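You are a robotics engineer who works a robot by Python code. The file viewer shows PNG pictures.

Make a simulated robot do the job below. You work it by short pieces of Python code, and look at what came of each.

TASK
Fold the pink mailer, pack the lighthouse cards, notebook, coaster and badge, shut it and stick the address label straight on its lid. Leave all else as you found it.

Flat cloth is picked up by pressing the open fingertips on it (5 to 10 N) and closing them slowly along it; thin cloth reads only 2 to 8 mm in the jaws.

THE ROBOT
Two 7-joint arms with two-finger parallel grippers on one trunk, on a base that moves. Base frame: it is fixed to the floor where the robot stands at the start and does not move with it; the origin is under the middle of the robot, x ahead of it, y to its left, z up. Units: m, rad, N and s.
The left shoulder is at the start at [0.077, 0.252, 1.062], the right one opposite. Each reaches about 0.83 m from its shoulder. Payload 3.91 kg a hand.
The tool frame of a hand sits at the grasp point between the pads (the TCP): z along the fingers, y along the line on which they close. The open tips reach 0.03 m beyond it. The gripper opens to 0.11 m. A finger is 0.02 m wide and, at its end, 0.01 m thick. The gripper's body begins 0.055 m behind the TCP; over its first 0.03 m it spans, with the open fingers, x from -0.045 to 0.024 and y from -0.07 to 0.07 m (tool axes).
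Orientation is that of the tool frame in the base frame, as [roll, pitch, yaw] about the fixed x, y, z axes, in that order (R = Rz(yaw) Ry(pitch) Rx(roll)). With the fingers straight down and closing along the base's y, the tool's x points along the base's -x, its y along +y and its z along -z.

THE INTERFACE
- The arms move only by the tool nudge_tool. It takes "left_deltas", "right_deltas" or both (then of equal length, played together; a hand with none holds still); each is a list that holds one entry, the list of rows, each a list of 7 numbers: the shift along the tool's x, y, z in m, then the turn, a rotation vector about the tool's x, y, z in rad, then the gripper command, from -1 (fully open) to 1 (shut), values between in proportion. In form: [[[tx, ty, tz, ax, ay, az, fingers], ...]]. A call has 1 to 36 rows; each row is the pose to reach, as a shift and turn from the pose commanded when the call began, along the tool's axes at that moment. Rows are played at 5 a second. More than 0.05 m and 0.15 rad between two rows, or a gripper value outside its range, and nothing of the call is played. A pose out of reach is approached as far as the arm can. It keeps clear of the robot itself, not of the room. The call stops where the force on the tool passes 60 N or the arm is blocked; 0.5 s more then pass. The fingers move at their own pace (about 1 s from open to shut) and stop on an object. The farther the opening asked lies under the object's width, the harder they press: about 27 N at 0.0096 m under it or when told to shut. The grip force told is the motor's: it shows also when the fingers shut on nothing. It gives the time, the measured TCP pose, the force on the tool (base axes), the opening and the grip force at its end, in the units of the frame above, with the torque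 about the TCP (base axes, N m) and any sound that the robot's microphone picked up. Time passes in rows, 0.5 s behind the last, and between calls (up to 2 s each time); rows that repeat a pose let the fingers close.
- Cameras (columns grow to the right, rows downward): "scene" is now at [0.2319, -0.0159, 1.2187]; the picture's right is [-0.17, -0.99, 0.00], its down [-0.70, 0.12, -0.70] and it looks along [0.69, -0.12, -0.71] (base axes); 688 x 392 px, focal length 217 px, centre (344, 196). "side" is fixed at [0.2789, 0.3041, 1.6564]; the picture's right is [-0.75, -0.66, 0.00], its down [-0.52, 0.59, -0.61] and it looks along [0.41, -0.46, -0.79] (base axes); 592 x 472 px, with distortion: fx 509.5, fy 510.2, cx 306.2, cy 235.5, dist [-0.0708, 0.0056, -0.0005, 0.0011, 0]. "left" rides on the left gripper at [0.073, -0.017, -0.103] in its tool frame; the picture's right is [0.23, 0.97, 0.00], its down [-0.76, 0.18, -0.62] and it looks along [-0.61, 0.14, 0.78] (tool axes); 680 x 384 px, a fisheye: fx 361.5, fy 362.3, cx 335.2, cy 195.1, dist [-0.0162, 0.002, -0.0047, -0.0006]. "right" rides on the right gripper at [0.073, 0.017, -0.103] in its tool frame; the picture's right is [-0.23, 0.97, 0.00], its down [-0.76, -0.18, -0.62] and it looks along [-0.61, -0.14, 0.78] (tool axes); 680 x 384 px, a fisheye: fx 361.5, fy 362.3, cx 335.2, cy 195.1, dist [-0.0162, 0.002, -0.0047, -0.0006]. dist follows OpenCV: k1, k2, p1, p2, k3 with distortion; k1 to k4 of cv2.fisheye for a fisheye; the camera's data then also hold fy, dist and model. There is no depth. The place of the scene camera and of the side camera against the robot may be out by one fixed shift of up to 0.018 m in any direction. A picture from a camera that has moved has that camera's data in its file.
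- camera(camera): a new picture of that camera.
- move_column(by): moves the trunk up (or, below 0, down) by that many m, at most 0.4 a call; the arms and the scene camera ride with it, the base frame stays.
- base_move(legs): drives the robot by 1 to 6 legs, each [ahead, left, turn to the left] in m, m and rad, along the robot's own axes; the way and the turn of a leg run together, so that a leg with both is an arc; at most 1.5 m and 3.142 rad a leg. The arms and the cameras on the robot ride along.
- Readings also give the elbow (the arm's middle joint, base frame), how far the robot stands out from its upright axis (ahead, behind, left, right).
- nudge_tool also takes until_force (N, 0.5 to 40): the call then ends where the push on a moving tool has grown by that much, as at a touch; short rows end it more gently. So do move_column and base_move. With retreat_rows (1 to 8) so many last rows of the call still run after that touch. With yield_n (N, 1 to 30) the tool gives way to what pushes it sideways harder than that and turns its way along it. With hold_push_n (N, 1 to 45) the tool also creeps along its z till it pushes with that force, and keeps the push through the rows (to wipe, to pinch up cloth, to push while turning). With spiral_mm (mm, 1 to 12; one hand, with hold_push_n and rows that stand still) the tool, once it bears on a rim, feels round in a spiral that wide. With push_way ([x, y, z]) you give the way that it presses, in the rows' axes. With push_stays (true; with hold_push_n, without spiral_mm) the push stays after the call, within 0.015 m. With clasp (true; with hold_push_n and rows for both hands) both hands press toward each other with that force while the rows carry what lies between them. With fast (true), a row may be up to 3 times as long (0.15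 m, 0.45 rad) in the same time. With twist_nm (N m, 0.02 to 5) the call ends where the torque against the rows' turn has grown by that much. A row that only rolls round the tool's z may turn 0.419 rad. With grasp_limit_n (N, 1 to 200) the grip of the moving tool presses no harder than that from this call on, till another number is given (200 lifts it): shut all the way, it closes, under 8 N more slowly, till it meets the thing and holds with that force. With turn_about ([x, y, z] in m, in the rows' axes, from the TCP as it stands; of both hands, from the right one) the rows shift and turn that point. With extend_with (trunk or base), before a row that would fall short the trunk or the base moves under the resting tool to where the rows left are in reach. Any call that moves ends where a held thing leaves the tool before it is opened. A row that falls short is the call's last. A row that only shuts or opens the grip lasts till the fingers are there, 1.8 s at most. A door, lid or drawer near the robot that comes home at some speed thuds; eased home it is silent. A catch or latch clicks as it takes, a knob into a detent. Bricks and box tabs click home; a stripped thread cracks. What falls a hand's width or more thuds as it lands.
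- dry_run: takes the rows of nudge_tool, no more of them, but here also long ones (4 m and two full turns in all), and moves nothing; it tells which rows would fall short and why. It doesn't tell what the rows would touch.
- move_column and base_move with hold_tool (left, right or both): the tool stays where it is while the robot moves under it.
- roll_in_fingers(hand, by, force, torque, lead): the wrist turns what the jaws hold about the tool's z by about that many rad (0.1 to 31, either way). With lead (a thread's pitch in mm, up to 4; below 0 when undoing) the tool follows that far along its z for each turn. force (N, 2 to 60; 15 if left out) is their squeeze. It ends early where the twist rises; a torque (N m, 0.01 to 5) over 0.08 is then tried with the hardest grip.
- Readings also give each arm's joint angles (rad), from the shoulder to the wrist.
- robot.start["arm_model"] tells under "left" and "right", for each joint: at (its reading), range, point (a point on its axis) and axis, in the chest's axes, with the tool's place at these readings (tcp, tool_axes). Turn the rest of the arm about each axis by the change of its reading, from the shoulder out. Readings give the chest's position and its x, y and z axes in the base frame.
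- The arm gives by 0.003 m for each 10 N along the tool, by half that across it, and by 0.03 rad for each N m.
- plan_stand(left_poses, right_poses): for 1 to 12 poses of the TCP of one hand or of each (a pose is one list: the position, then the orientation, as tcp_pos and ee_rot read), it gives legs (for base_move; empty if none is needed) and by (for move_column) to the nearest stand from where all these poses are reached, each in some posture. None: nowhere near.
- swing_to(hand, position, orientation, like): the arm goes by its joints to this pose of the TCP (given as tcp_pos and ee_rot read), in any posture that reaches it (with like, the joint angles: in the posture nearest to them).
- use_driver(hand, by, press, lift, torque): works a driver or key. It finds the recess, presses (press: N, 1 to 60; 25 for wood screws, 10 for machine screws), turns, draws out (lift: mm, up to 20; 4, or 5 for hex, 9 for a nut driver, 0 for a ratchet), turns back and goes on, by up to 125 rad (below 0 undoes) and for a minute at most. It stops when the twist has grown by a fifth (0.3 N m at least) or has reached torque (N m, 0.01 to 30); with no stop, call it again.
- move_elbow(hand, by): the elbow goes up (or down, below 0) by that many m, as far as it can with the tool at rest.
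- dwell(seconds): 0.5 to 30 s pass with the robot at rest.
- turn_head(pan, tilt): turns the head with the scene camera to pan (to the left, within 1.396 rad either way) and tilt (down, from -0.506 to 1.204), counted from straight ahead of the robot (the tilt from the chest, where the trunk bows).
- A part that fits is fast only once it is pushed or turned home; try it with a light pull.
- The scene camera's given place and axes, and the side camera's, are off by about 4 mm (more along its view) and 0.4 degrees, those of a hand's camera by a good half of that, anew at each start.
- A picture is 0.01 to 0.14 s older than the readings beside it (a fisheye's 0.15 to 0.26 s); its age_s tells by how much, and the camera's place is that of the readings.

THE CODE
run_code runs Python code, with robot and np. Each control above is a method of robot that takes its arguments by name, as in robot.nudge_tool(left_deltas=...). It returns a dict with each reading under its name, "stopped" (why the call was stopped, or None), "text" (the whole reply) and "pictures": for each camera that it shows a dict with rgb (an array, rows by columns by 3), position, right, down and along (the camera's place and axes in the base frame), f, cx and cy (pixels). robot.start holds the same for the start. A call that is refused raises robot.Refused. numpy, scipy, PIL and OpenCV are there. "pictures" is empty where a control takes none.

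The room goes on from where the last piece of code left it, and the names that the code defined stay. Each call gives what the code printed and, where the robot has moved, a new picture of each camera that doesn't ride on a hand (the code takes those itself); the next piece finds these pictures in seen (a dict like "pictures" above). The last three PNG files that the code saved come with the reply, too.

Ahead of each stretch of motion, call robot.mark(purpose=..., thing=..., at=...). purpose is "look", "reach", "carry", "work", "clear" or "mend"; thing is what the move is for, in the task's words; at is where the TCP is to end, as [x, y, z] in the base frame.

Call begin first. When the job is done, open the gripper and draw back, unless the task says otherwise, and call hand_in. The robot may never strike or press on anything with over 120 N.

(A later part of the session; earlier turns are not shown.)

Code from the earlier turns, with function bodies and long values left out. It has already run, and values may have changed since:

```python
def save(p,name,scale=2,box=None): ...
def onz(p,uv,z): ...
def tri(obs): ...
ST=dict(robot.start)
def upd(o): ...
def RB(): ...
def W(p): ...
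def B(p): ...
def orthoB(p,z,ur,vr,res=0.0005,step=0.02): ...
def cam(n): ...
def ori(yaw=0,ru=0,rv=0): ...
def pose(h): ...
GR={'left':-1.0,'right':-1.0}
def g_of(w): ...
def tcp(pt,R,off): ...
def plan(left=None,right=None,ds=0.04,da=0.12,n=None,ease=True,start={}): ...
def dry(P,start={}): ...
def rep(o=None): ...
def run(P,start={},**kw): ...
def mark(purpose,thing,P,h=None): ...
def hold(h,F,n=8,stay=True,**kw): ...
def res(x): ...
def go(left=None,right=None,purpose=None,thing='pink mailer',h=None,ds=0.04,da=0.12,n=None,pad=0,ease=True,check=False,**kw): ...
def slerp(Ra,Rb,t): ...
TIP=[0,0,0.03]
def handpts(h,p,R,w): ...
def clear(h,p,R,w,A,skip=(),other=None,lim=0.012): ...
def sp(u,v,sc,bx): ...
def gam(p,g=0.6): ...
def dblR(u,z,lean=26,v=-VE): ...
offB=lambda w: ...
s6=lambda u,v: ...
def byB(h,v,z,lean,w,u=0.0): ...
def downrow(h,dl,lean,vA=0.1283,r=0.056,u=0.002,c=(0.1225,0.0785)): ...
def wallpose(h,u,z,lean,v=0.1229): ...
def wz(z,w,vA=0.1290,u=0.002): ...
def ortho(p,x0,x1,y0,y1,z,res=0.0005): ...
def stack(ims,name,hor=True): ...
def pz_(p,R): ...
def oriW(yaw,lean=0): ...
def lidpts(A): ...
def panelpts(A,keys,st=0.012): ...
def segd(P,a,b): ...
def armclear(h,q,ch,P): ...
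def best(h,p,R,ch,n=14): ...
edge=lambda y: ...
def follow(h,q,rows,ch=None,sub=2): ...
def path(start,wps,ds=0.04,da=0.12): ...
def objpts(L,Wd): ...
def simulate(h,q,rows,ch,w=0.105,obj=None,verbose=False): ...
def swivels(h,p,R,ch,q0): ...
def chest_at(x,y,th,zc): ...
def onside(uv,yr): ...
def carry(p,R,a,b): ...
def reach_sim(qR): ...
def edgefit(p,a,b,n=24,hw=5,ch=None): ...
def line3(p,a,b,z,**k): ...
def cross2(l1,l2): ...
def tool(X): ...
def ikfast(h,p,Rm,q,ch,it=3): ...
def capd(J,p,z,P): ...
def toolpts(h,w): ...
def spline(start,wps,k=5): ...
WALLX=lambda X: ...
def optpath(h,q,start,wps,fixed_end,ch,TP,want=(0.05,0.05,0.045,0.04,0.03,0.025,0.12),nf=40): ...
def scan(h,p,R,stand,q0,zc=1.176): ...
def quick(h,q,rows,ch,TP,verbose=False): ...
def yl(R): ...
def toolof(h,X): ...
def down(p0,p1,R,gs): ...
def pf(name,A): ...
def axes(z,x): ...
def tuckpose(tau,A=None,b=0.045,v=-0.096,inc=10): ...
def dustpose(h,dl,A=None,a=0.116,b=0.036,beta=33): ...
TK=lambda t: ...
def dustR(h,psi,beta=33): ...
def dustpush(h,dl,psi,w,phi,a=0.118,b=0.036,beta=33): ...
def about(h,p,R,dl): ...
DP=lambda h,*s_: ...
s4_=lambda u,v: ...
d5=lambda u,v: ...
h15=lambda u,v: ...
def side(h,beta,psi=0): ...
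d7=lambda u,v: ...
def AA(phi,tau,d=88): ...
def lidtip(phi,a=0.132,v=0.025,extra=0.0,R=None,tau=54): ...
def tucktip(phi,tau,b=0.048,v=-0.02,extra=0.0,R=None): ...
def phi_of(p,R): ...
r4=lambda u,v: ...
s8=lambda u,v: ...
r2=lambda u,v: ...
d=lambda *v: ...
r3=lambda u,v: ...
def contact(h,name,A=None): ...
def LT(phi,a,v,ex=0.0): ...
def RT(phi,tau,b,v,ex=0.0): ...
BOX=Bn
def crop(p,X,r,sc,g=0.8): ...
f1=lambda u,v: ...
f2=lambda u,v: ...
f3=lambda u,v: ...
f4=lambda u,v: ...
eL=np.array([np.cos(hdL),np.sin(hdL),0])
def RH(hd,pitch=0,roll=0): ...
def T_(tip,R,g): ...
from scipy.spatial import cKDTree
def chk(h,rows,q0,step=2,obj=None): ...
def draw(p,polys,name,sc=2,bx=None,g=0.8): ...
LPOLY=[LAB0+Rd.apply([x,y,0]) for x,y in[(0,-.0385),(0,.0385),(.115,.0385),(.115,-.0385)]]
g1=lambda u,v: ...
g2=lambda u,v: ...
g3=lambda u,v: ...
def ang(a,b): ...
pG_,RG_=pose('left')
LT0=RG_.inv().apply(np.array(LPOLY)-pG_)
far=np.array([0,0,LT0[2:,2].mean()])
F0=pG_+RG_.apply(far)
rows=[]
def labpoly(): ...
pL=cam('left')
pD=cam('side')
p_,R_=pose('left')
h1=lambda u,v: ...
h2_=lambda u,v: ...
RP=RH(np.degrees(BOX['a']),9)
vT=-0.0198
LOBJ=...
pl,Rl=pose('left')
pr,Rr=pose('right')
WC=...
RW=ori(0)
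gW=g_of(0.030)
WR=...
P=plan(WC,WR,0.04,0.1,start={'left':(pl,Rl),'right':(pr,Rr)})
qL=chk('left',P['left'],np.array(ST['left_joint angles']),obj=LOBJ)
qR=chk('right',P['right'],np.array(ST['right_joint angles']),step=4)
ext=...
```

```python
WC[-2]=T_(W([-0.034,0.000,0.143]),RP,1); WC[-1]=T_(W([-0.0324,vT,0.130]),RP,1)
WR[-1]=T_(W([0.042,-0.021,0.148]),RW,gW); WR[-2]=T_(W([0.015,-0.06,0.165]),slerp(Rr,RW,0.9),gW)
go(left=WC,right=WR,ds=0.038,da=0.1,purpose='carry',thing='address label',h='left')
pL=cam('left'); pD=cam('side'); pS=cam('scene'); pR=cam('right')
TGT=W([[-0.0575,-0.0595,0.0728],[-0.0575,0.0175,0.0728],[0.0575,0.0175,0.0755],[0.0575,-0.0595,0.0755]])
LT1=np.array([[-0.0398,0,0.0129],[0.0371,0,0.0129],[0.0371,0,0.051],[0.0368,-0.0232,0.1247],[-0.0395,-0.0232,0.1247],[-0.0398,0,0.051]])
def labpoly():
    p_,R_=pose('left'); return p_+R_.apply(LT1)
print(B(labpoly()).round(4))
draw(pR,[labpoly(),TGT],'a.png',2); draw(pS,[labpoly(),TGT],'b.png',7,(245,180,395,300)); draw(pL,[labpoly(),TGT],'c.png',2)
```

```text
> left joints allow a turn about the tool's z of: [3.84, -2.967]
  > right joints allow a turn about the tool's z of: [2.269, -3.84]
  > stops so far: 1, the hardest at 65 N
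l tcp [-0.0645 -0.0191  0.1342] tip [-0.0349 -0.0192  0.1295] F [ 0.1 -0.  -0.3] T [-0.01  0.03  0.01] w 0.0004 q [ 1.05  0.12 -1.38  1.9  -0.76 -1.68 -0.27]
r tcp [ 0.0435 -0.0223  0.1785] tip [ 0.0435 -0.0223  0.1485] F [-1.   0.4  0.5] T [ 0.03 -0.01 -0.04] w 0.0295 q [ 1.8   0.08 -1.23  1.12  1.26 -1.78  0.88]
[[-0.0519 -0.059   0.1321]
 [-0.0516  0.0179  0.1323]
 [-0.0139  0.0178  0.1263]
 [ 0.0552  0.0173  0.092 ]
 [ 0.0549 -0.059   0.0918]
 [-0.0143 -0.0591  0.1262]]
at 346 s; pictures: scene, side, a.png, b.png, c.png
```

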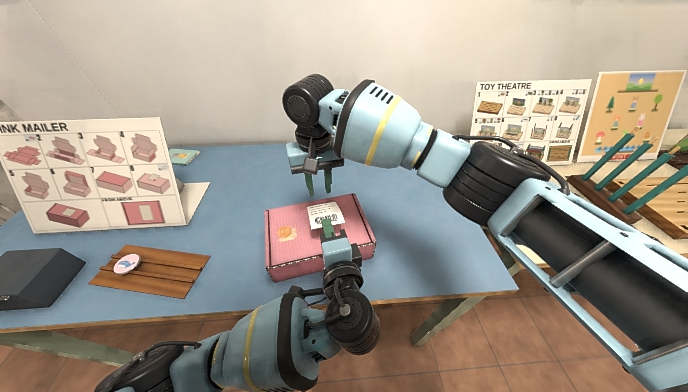

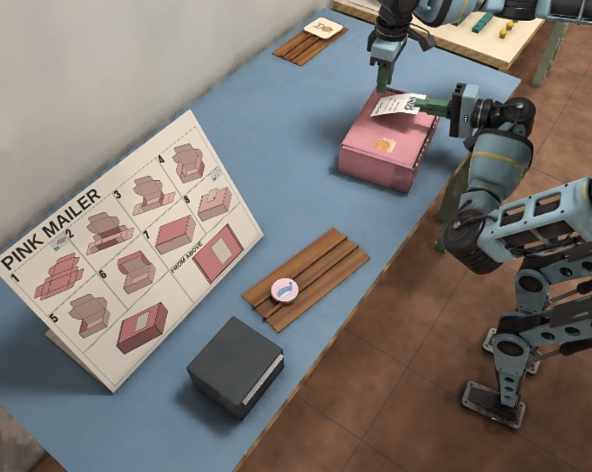

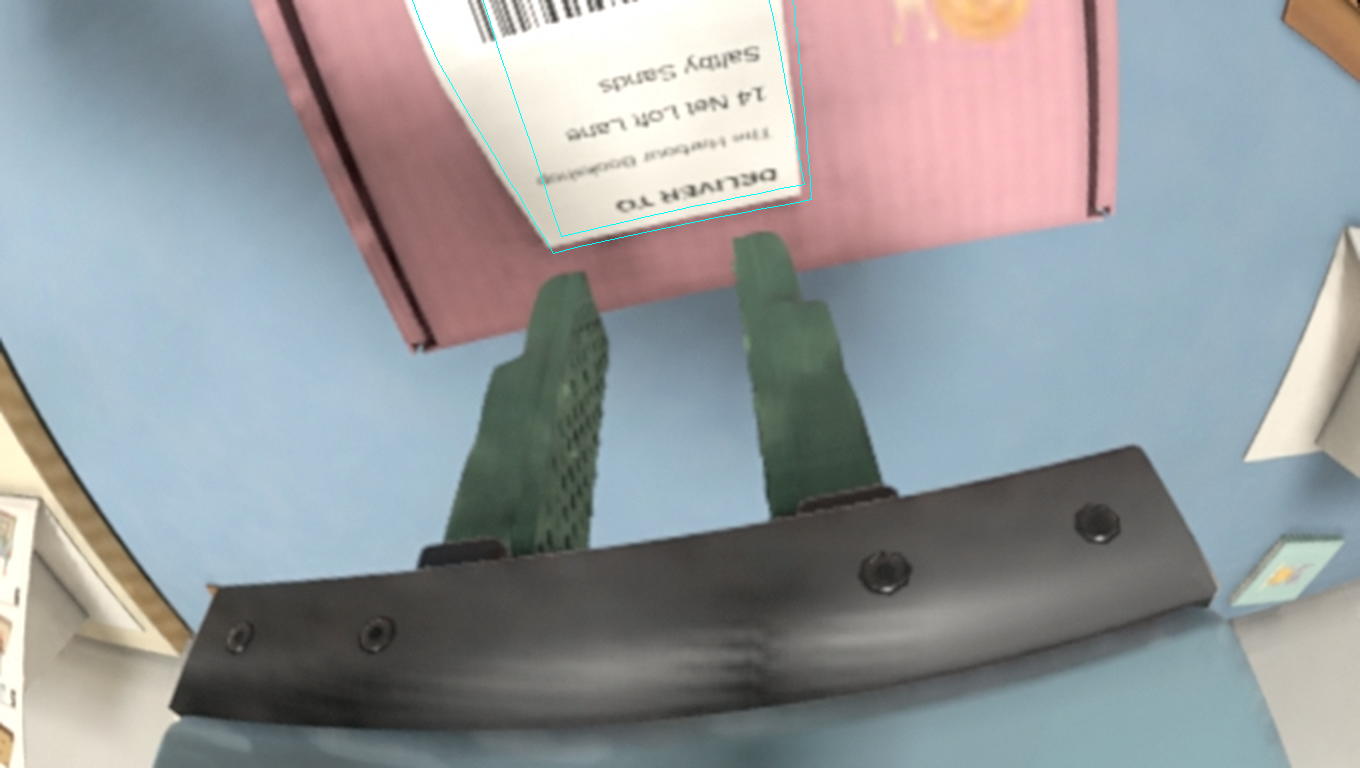

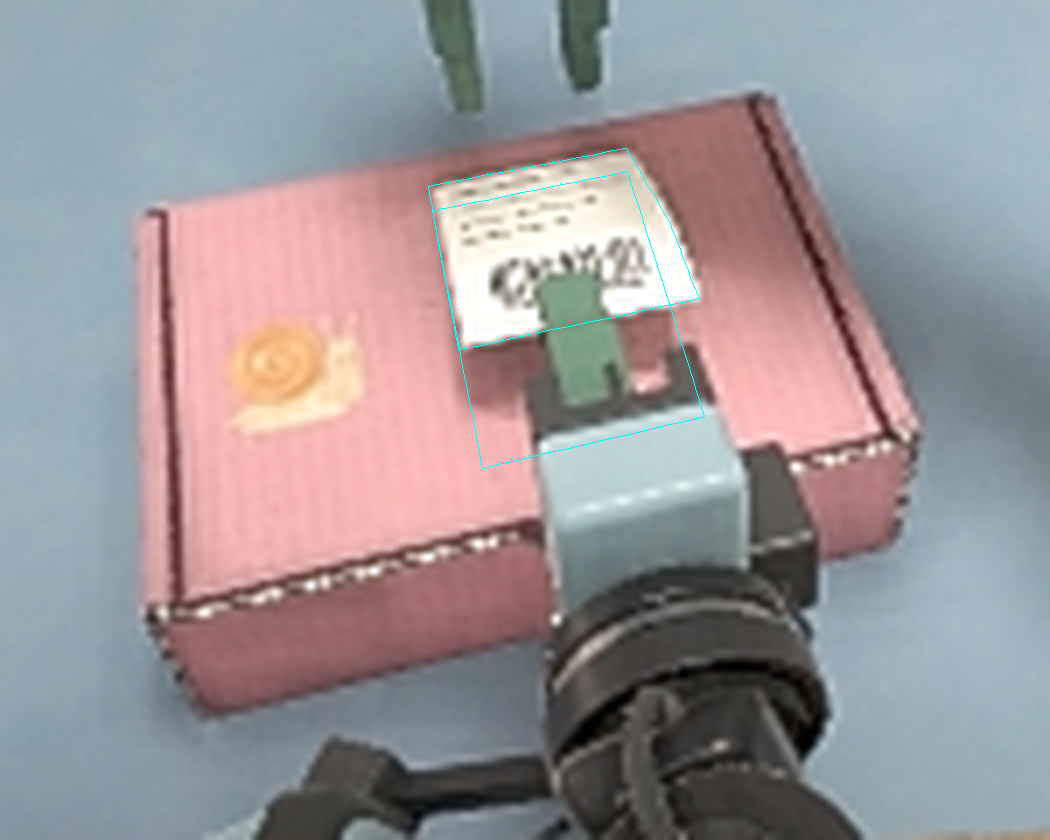

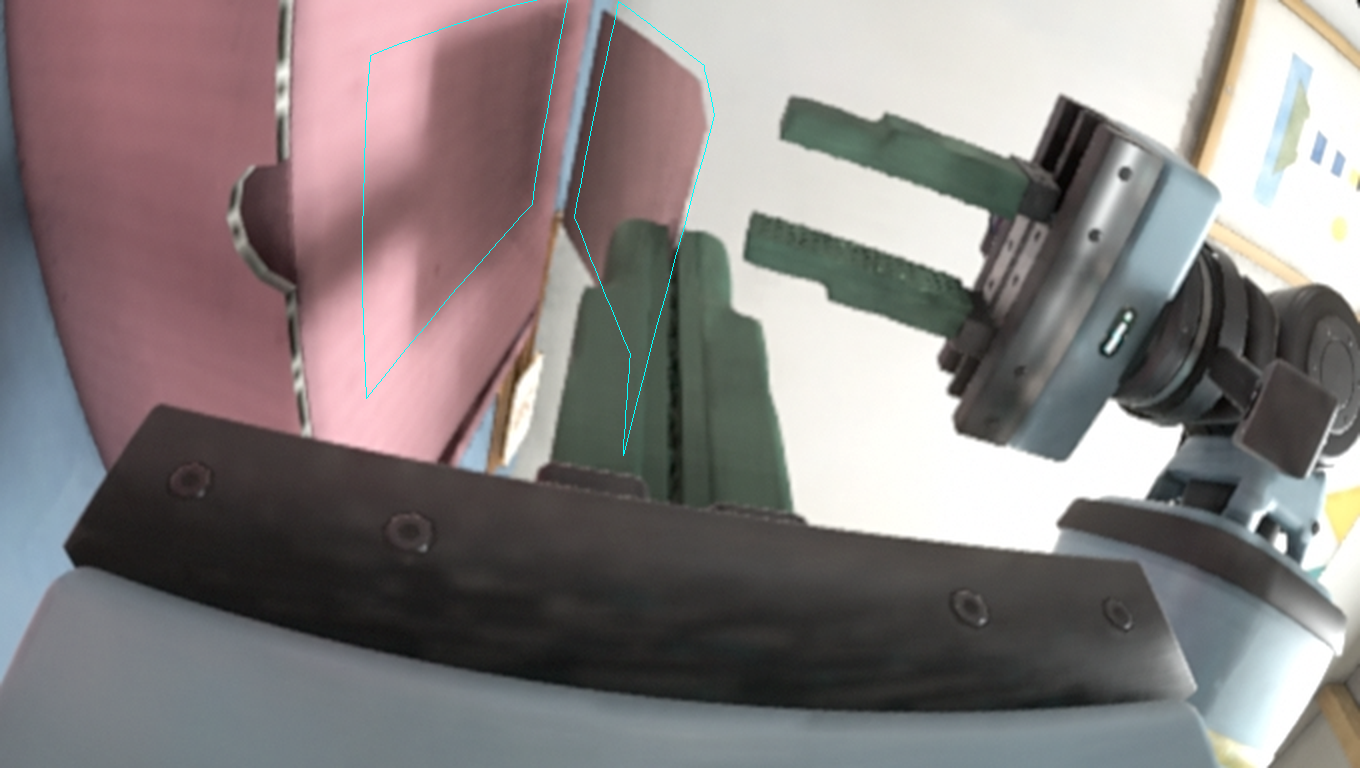

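```python
zb=BOX['c'][2]
a_=B(onz(pR,[r2(552,248),r2(803,193)],zb+0.089)); b_=B(onz(pR,[r2(436,347),r2(1090,217)],zb+0.0765))
print(a_.round(4),np.degrees(np.arctan2(-(a_[1]-a_[0])[0],(a_[1]-a_[0])[1])),b_.round(4),np.degrees(np.arctan2(-(b_[1]-b_[0])[0],(b_[1]-b_[0])[1])))
for o_ in([(pR,r2(803,193)),(pL,r2(603,12))],[(pR,r2(552,248)),(pL,r2(563,217))]):
    X,e=tri(o_); print(B(X).round(4),e)
print(RB().inv().apply(pose('left')[1].apply(np.eye(3))).round(4),RB().inv().apply(pose('right')[1].apply(np.eye(3))).round(4))
orthoB(gam(pR,0.9),0.089,(-0.01,0.11),(-0.13,0.13),0.00025,0.02).save('a.png')
```

```text
[[ 0.0544 -0.0598  0.089 ]
 [ 0.054   0.0154  0.089 ]] 0.2780387144323943 [[ 0.0862 -0.117   0.0765]
 [ 0.0848  0.1169  0.0765]] 0.33262452325723
[0.054  0.0142 0.0884] [0.0013, 0.0013]
[ 0.055  -0.0601  0.0878] [0.0001, 0.0001]
[[ 0.0045  1.      0.002 ]
 [ 0.1556 -0.0027  0.9878]
 [ 0.9878 -0.0041 -0.1556]] [[-1.      0.0021 -0.002 ]
 [ 0.0021  1.      0.0006]
 [ 0.002   0.0006 -1.    ]]
at 346 s; pictures: a.png
```

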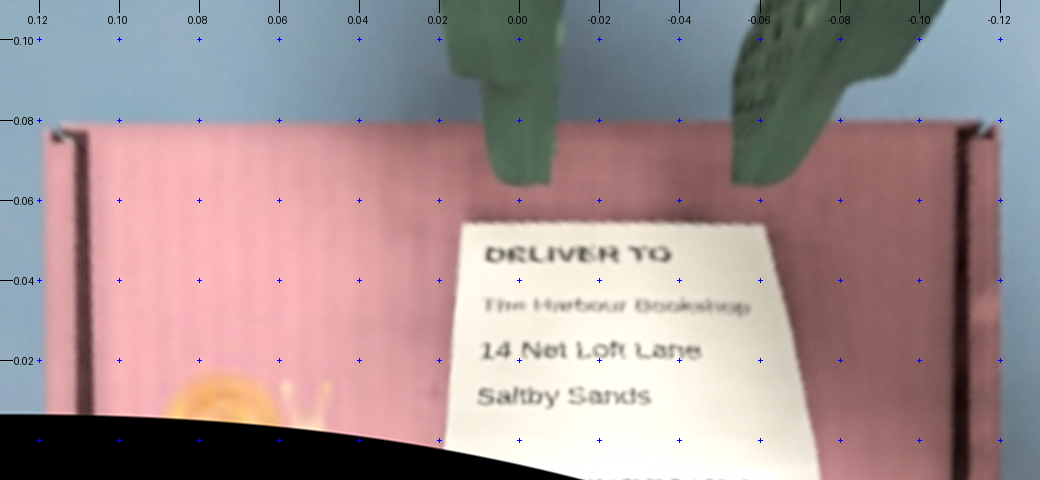

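```python
pl,Rl=pose('left'); pr,Rr=pose('right')
Lw=[T_(W([u,v,z]),Rl,1.0) for u,v,z in[(-0.0328,-0.018,0.123),(-0.0319,-0.0175,0.117),(-0.0342,-0.0175,0.112),(-0.0366,-0.0175,0.107),(-0.0386,-0.0175,0.101),(-0.0402,-0.0175,0.0955),(-0.0408,-0.0175,0.092)]]
Rw=[T_(W([u,-0.021,z]),RW,gW) for u,z in[(0.043,0.142),(0.042,0.132),(0.0415,0.121),(0.041,0.110),(0.0405,0.100),(0.040,0.092),(0.040,0.086)]]
P={'left':Lw,'right':Rw}
mark('carry','address label',P,'left')
run(P,{'left':(pl,Rl),'right':(pr,Rr)})
pL=cam('left'); pS=cam('scene'); pR=cam('right')
draw(pR,[TGT],'a.png',2); draw(pS,[TGT],'b.png',7,(245,180,395,300)); draw(pL,[TGT],'c.png',2)
```

```text
> left joints allow a turn about the tool's z of: [4.014, -3.491]
  > right joints allow a turn about the tool's z of: [2.443, -3.84]
  > stops so far: 1, the hardest at 65 N
l tcp [-0.0716 -0.0178  0.0961] tip [-0.042  -0.018   0.0914] F [ 0.4  0.5 -0.3] T [0.02 0.02 0.  ] w 0.0004 q [ 1.02  0.14 -1.43  1.84 -0.8  -1.65 -0.18]
r tcp [ 0.0394 -0.0204  0.1163] tip [ 0.0395 -0.0204  0.0863] F [-0.3 -0.1  1.1] T [ 0.01 -0.01  0.  ] w 0.0295 q [ 1.71  0.09 -1.29  1.12  1.22 -1.67  0.88]
at 348 s; pictures: scene, side, a.png, b.png, c.png
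```

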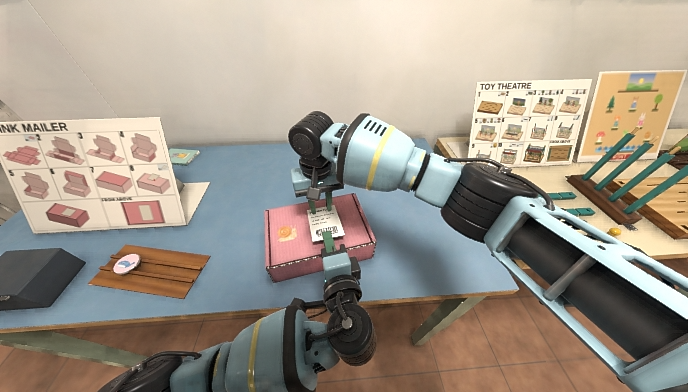

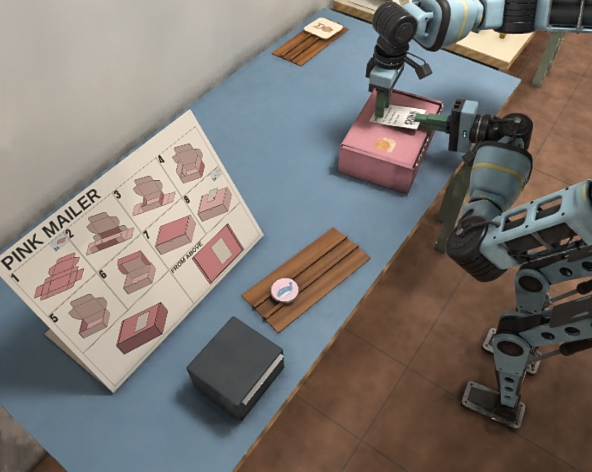

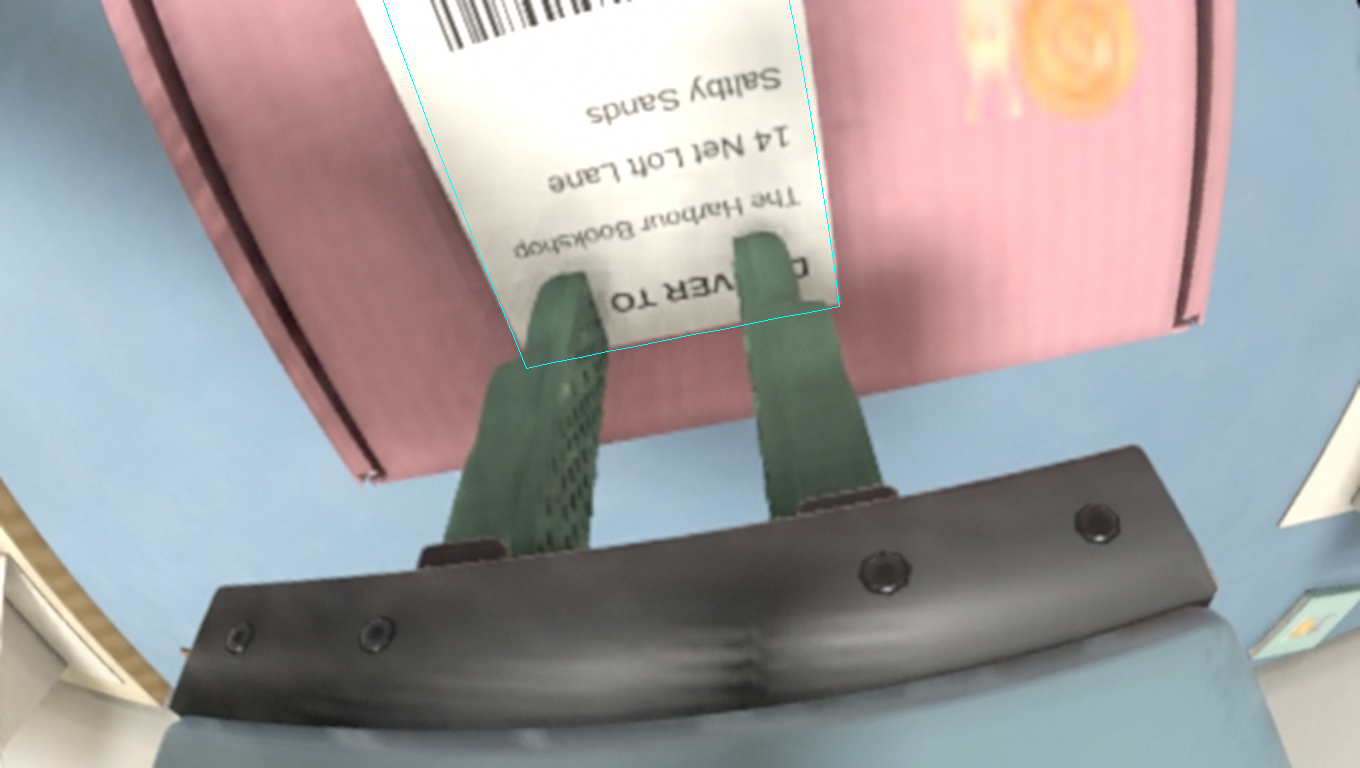

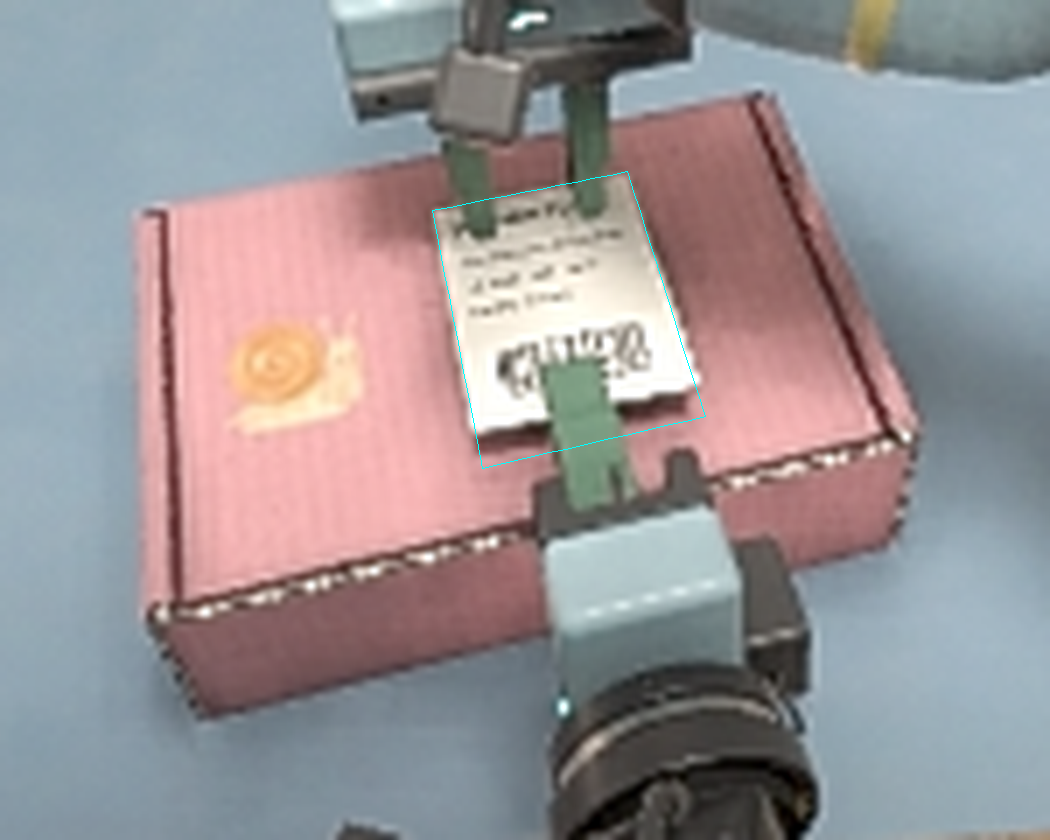

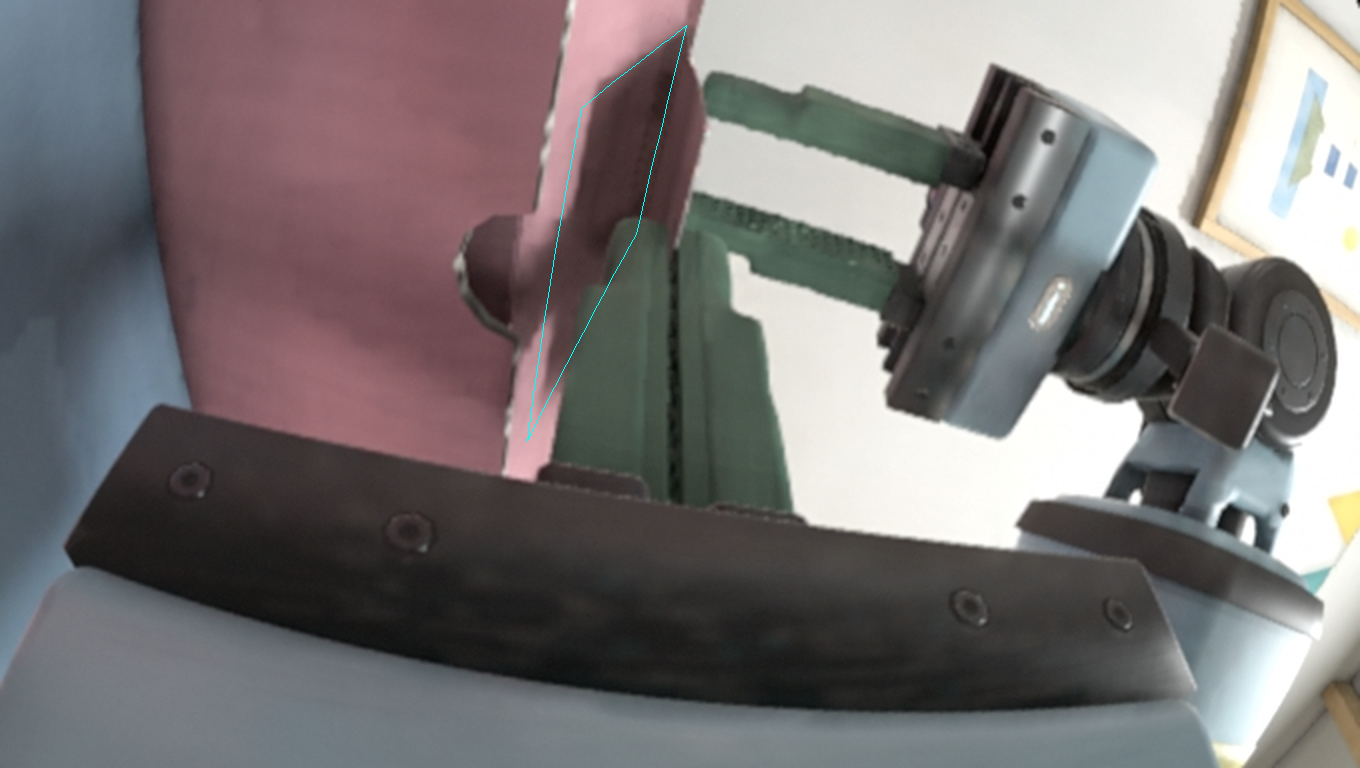

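```python
robot.mark(purpose='work',thing='address label',at=[round(float(x),4) for x in tcp(W([0.04,-0.021,0.076]),RW,TIP)])
hold('right',10,n=7,stay=True)
pL=cam('left'); pR=cam('right')
draw(pR,[TGT],'a.png',2); draw(pL,[TGT],'c.png',2)
```

```text
> right joints allow a turn about the tool's z of: [2.269, -3.84]
  > stops so far: 1, the hardest at 65 N
l tcp [-0.0713 -0.0176  0.0962] tip [-0.0416 -0.0178  0.0915] F [ 1.4 -0.  -1.4] T [-0.06  0.04 -0.01] w 0.0004 q [ 1.02  0.14 -1.43  1.84 -0.8  -1.65 -0.18]
r tcp [ 0.0384 -0.0212  0.1061] tip [ 0.0386 -0.0211  0.0761] F [-1.6 -2.1 10.2] T [-0.03 -0.    0.  ] w 0.0295 q [ 1.7   0.09 -1.3   1.11  1.2  -1.66  0.88]
at 349 s; pictures: scene, side, a.png, c.png
```

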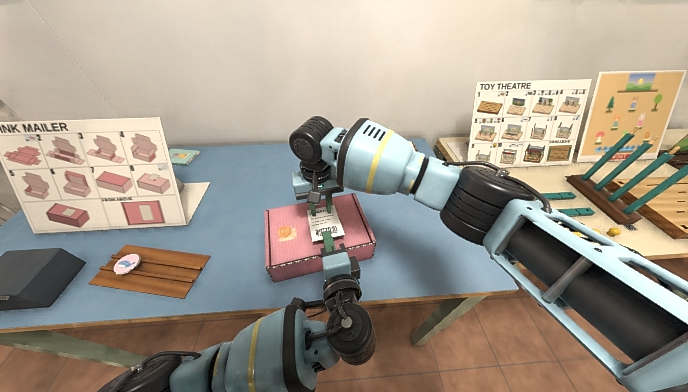

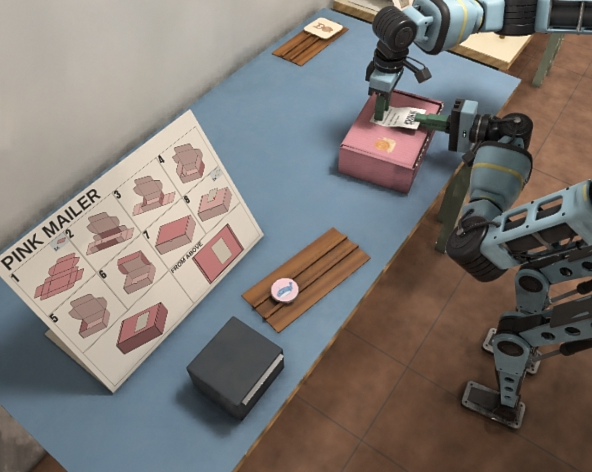

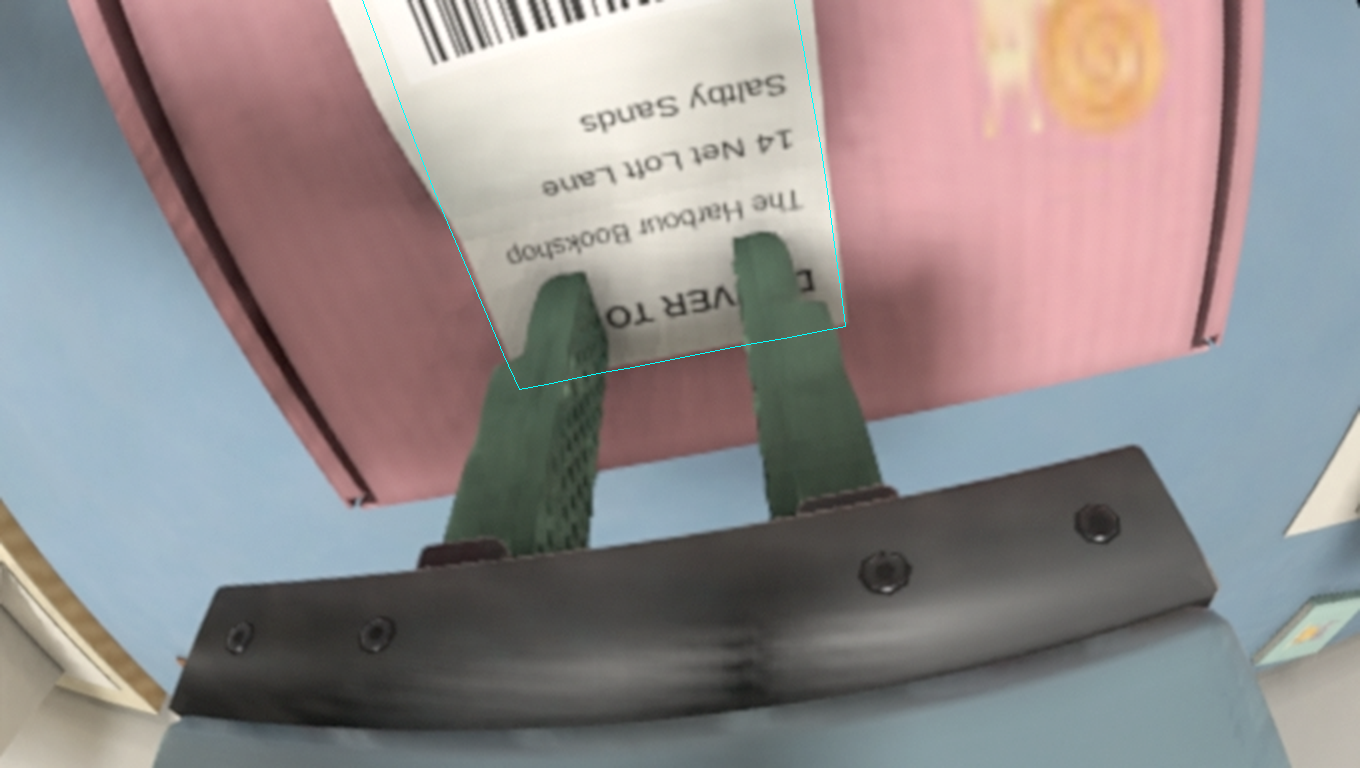

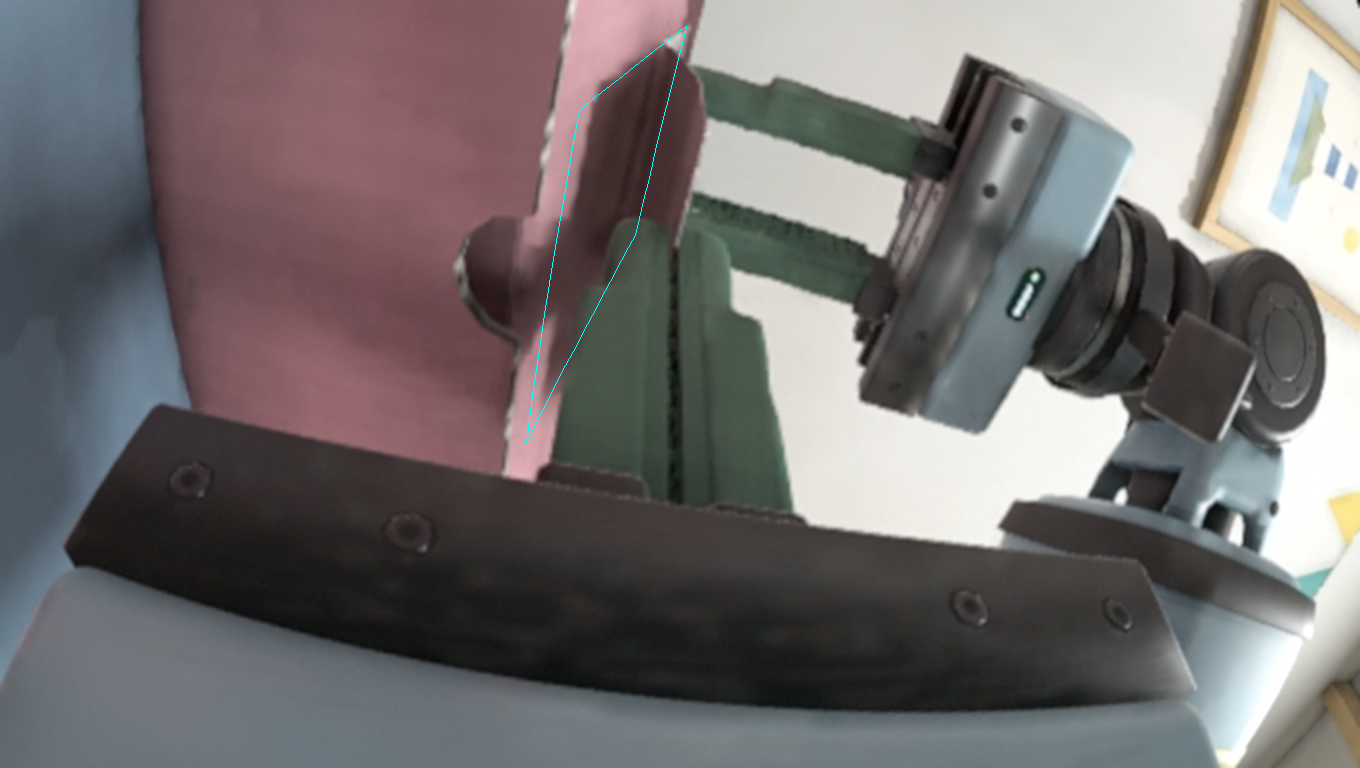

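```python
pl,Rl=pose('left'); g8=g_of(0.008)
Lw=[T_(W([u,-0.0178,z]),Rl,g8) for u,z in[(-0.0414,0.0925),(-0.0414,0.0935),(-0.046,0.0945),(-0.055,0.096),(-0.068,0.097),(-0.084,0.097),(-0.097,0.096)]]
P={'left':Lw}
mark('clear','address label',P,'left')
run(P,{'left':(pl,Rl)})
pL=cam('left'); pS=cam('scene'); pR=cam('right')
draw(pR,[TGT],'a.png',2); draw(pS,[TGT],'b.png',7,(245,180,395,300)); draw(pL,[TGT],'c.png',2)
```

```text
> left joints allow a turn about the tool's z of: [2.967, -3.491]
  > stops so far: 1, the hardest at 65 N
l tcp [-0.1273 -0.0168  0.0994] tip [-0.0977 -0.017   0.0947] F [ 0.3 -0.1  0.6] T [-0.02 -0.04  0.02] w 0.0085 q [ 0.91  0.12 -1.46  1.94 -0.92 -1.73 -0.25]
r tcp [ 0.0384 -0.0211  0.1061] tip [ 0.0387 -0.021   0.0761] F [-2.6 -1.6  9.8] T [-0.1  -0.04 -0.01] w 0.0295 q [ 1.7   0.09 -1.3   1.11  1.2  -1.66  0.88]
at 352 s; pictures: scene, side, a.png, b.png, c.png
```

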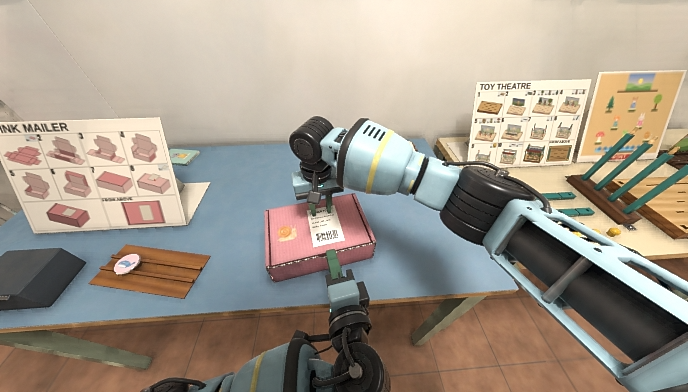

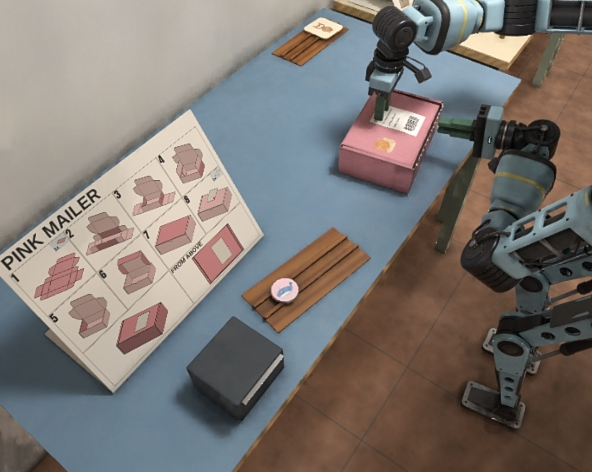

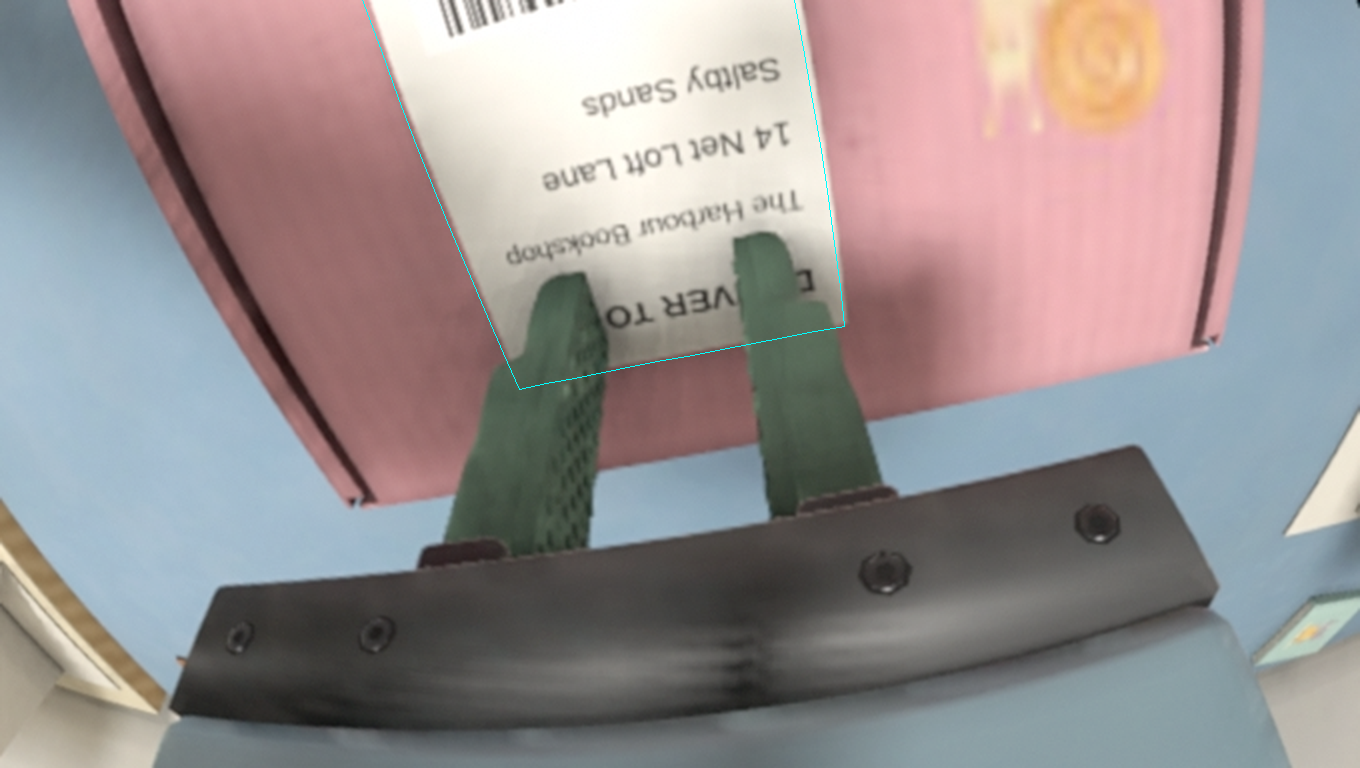

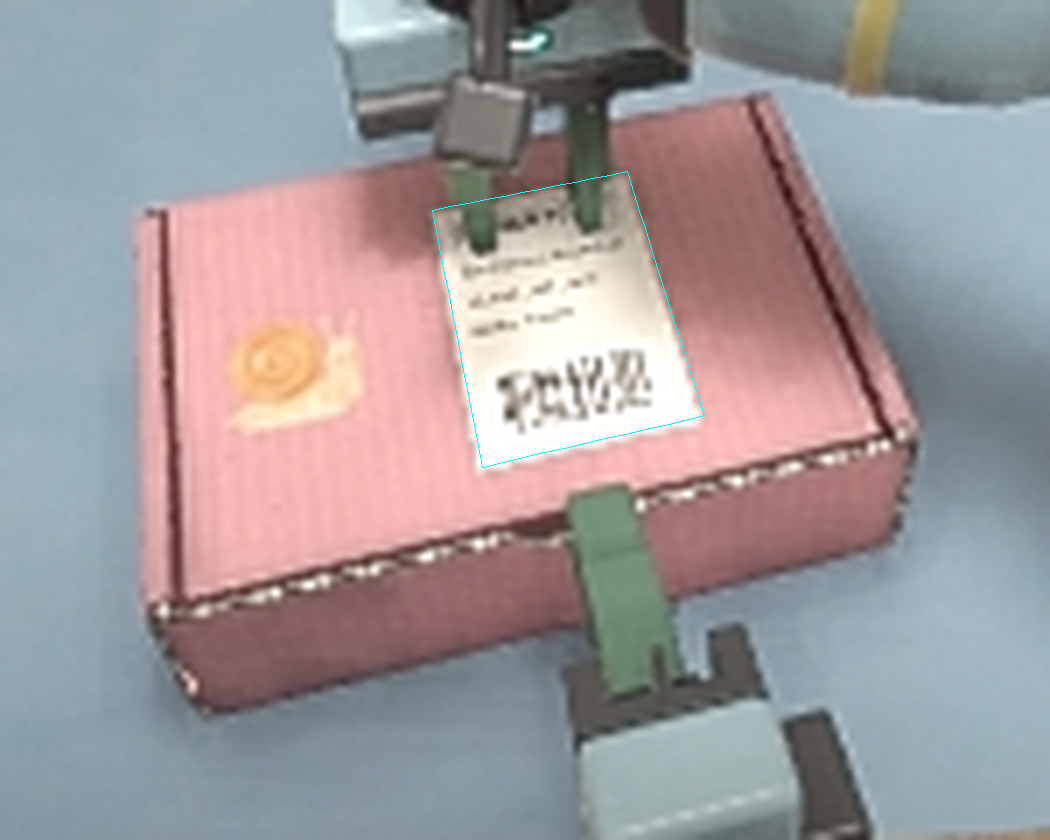

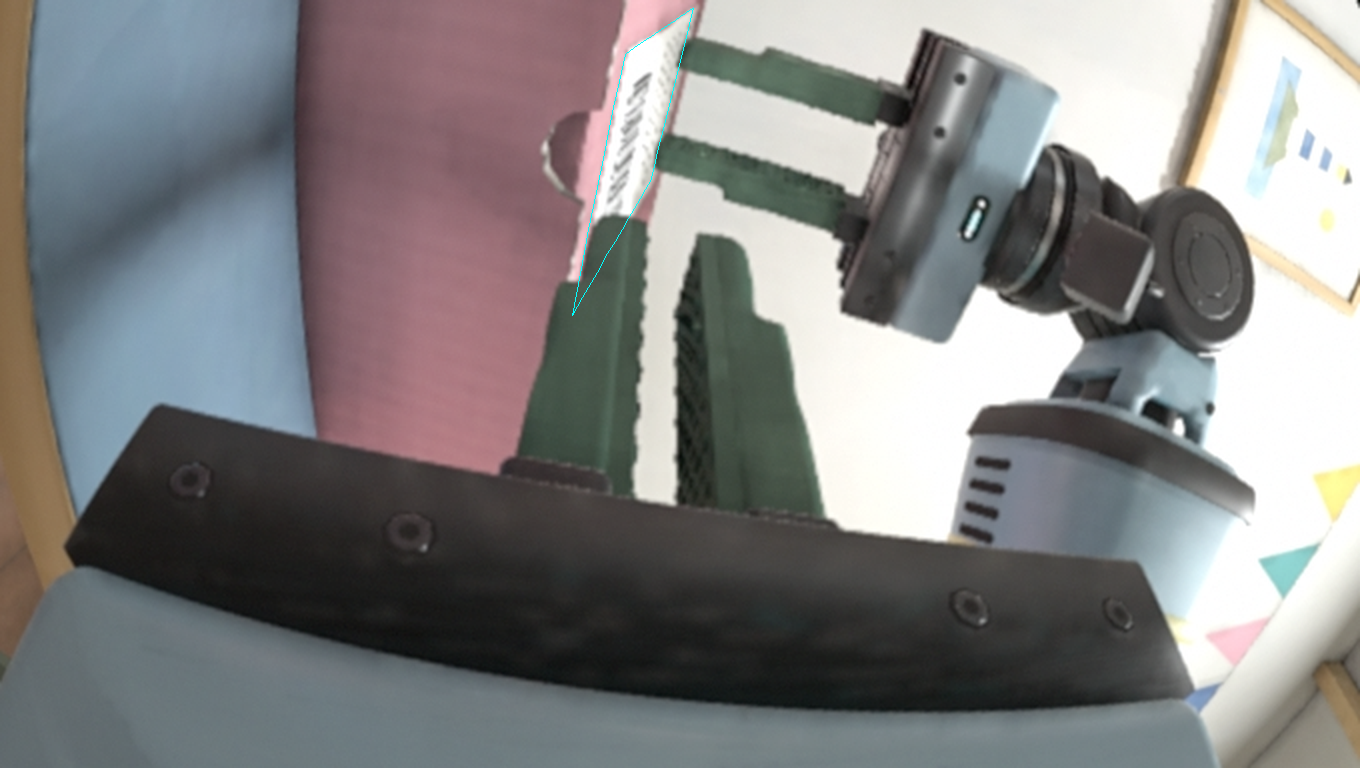

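```python
pl,Rl=pose('left'); g40=g_of(0.042)
Lw=[T_(W([u,-0.019,z]),Rl,g) for u,z,g in[(-0.097,0.091,g_of(0.025)),(-0.094,0.086,g40),(-0.089,0.084,g40),(-0.085,0.084,g40)]]
l=Lw[-1]; Hh=handpts('left',l[0],l[1],0.042); print({k:(v.min(0).round(3),v.max(0).round(3)) for k,v in Hh.items()})
r=T_(W([-0.056,-0.021,0.074]),RW,gW); print(clear('right',r[0],r[1],0.03,AA(0,90),skip=('lid',),other=('left',l[0],l[1],0.042)))
P={'left':Lw}
mark('reach','pink mailer',P,'left')
run(P,{'left':(pl,Rl)})
```

```text
{'f+': (array([-0.166, -0.029,  0.105]), array([-0.08 , -0.009,  0.132])), 'f-': (array([-0.175, -0.029,  0.053]), array([-0.088, -0.008,  0.077])), 'body': (array([-0.252, -0.064,  0.044]), array([-0.161,  0.017,  0.163])), 'cam': (array([-0.264,  0.012,  0.065]), array([-0.204,  0.08 ,  0.132])), 'wrist': (array([-0.409, -0.066,  0.063]), array([-0.245,  0.031,  0.182]))}
{'f+/tuck': 12, 'f-/tuck': 12, 'other': 15}
  > left joints allow a turn about the tool's z of: [3.142, -3.491]
  > stops so far: 1, the hardest at 65 N
l tcp [-0.1135 -0.0184  0.0893] tip [-0.0838 -0.0186  0.0846] F [-0.7  0.2  0.2] T [0.01 0.02 0.  ] w 0.0416 q [ 0.91  0.12 -1.44  1.89 -0.91 -1.68 -0.22]
r tcp [ 0.0385 -0.0211  0.1061] tip [ 0.0388 -0.0211  0.0761] F [-0.4 -1.2  9.2] T [-0.03 -0.05 -0.01] w 0.0295 q [ 1.7   0.09 -1.3   1.11  1.2  -1.66  0.88]
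at 353 s; pictures: scene, side
```

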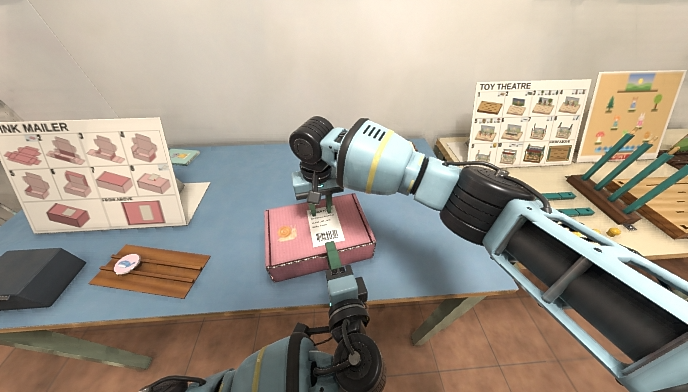

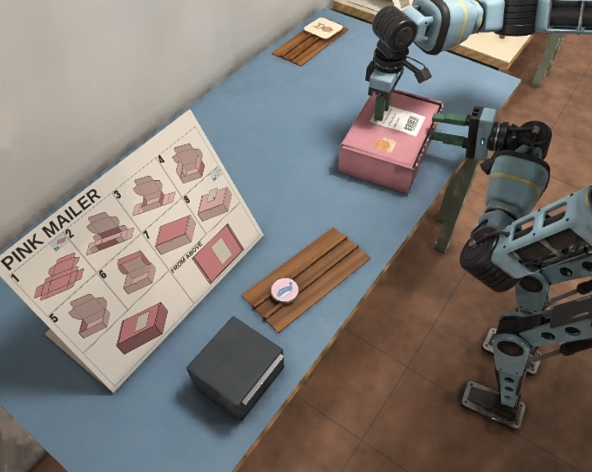

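```python
robot.mark(purpose='work',thing='address label',at=[round(float(x),4) for x in tcp(W([-0.054,-0.021,0.074]),RW,TIP)])
o=upd(robot.nudge_tool(right_deltas=[[[x,0,0,0,0,0,GR['right']] for x in(0.004,0.010,0.018)]],hold_push_n=9,push_stays=True)); rep(o)
pS=cam('scene'); pR=cam('right')
draw(pR,[TGT],'a.png',2); draw(pS,[TGT],'b.png',7,(245,180,395,300))
```

```text
> right joints allow a turn about the tool's z of: [2.269, -3.84]
  > stops so far: 1, the hardest at 65 N
l tcp [-0.1135 -0.0189  0.0895] tip [-0.0839 -0.0191  0.0848] F [-1.5  1.2 -0.4] T [-0.03  0.01  0.01] w 0.0416 q [ 0.91  0.12 -1.44  1.89 -0.91 -1.69 -0.22]
r tcp [ 0.0235 -0.021   0.1049] tip [ 0.0239 -0.021   0.0749] F [ 4.3 -1.   8.4] T [-0.01 -0.26 -0.01] w 0.0295 q [ 1.68  0.13 -1.3   1.23  1.19 -1.67  0.94]
at 354 s; pictures: scene, side, a.png, b.png
```

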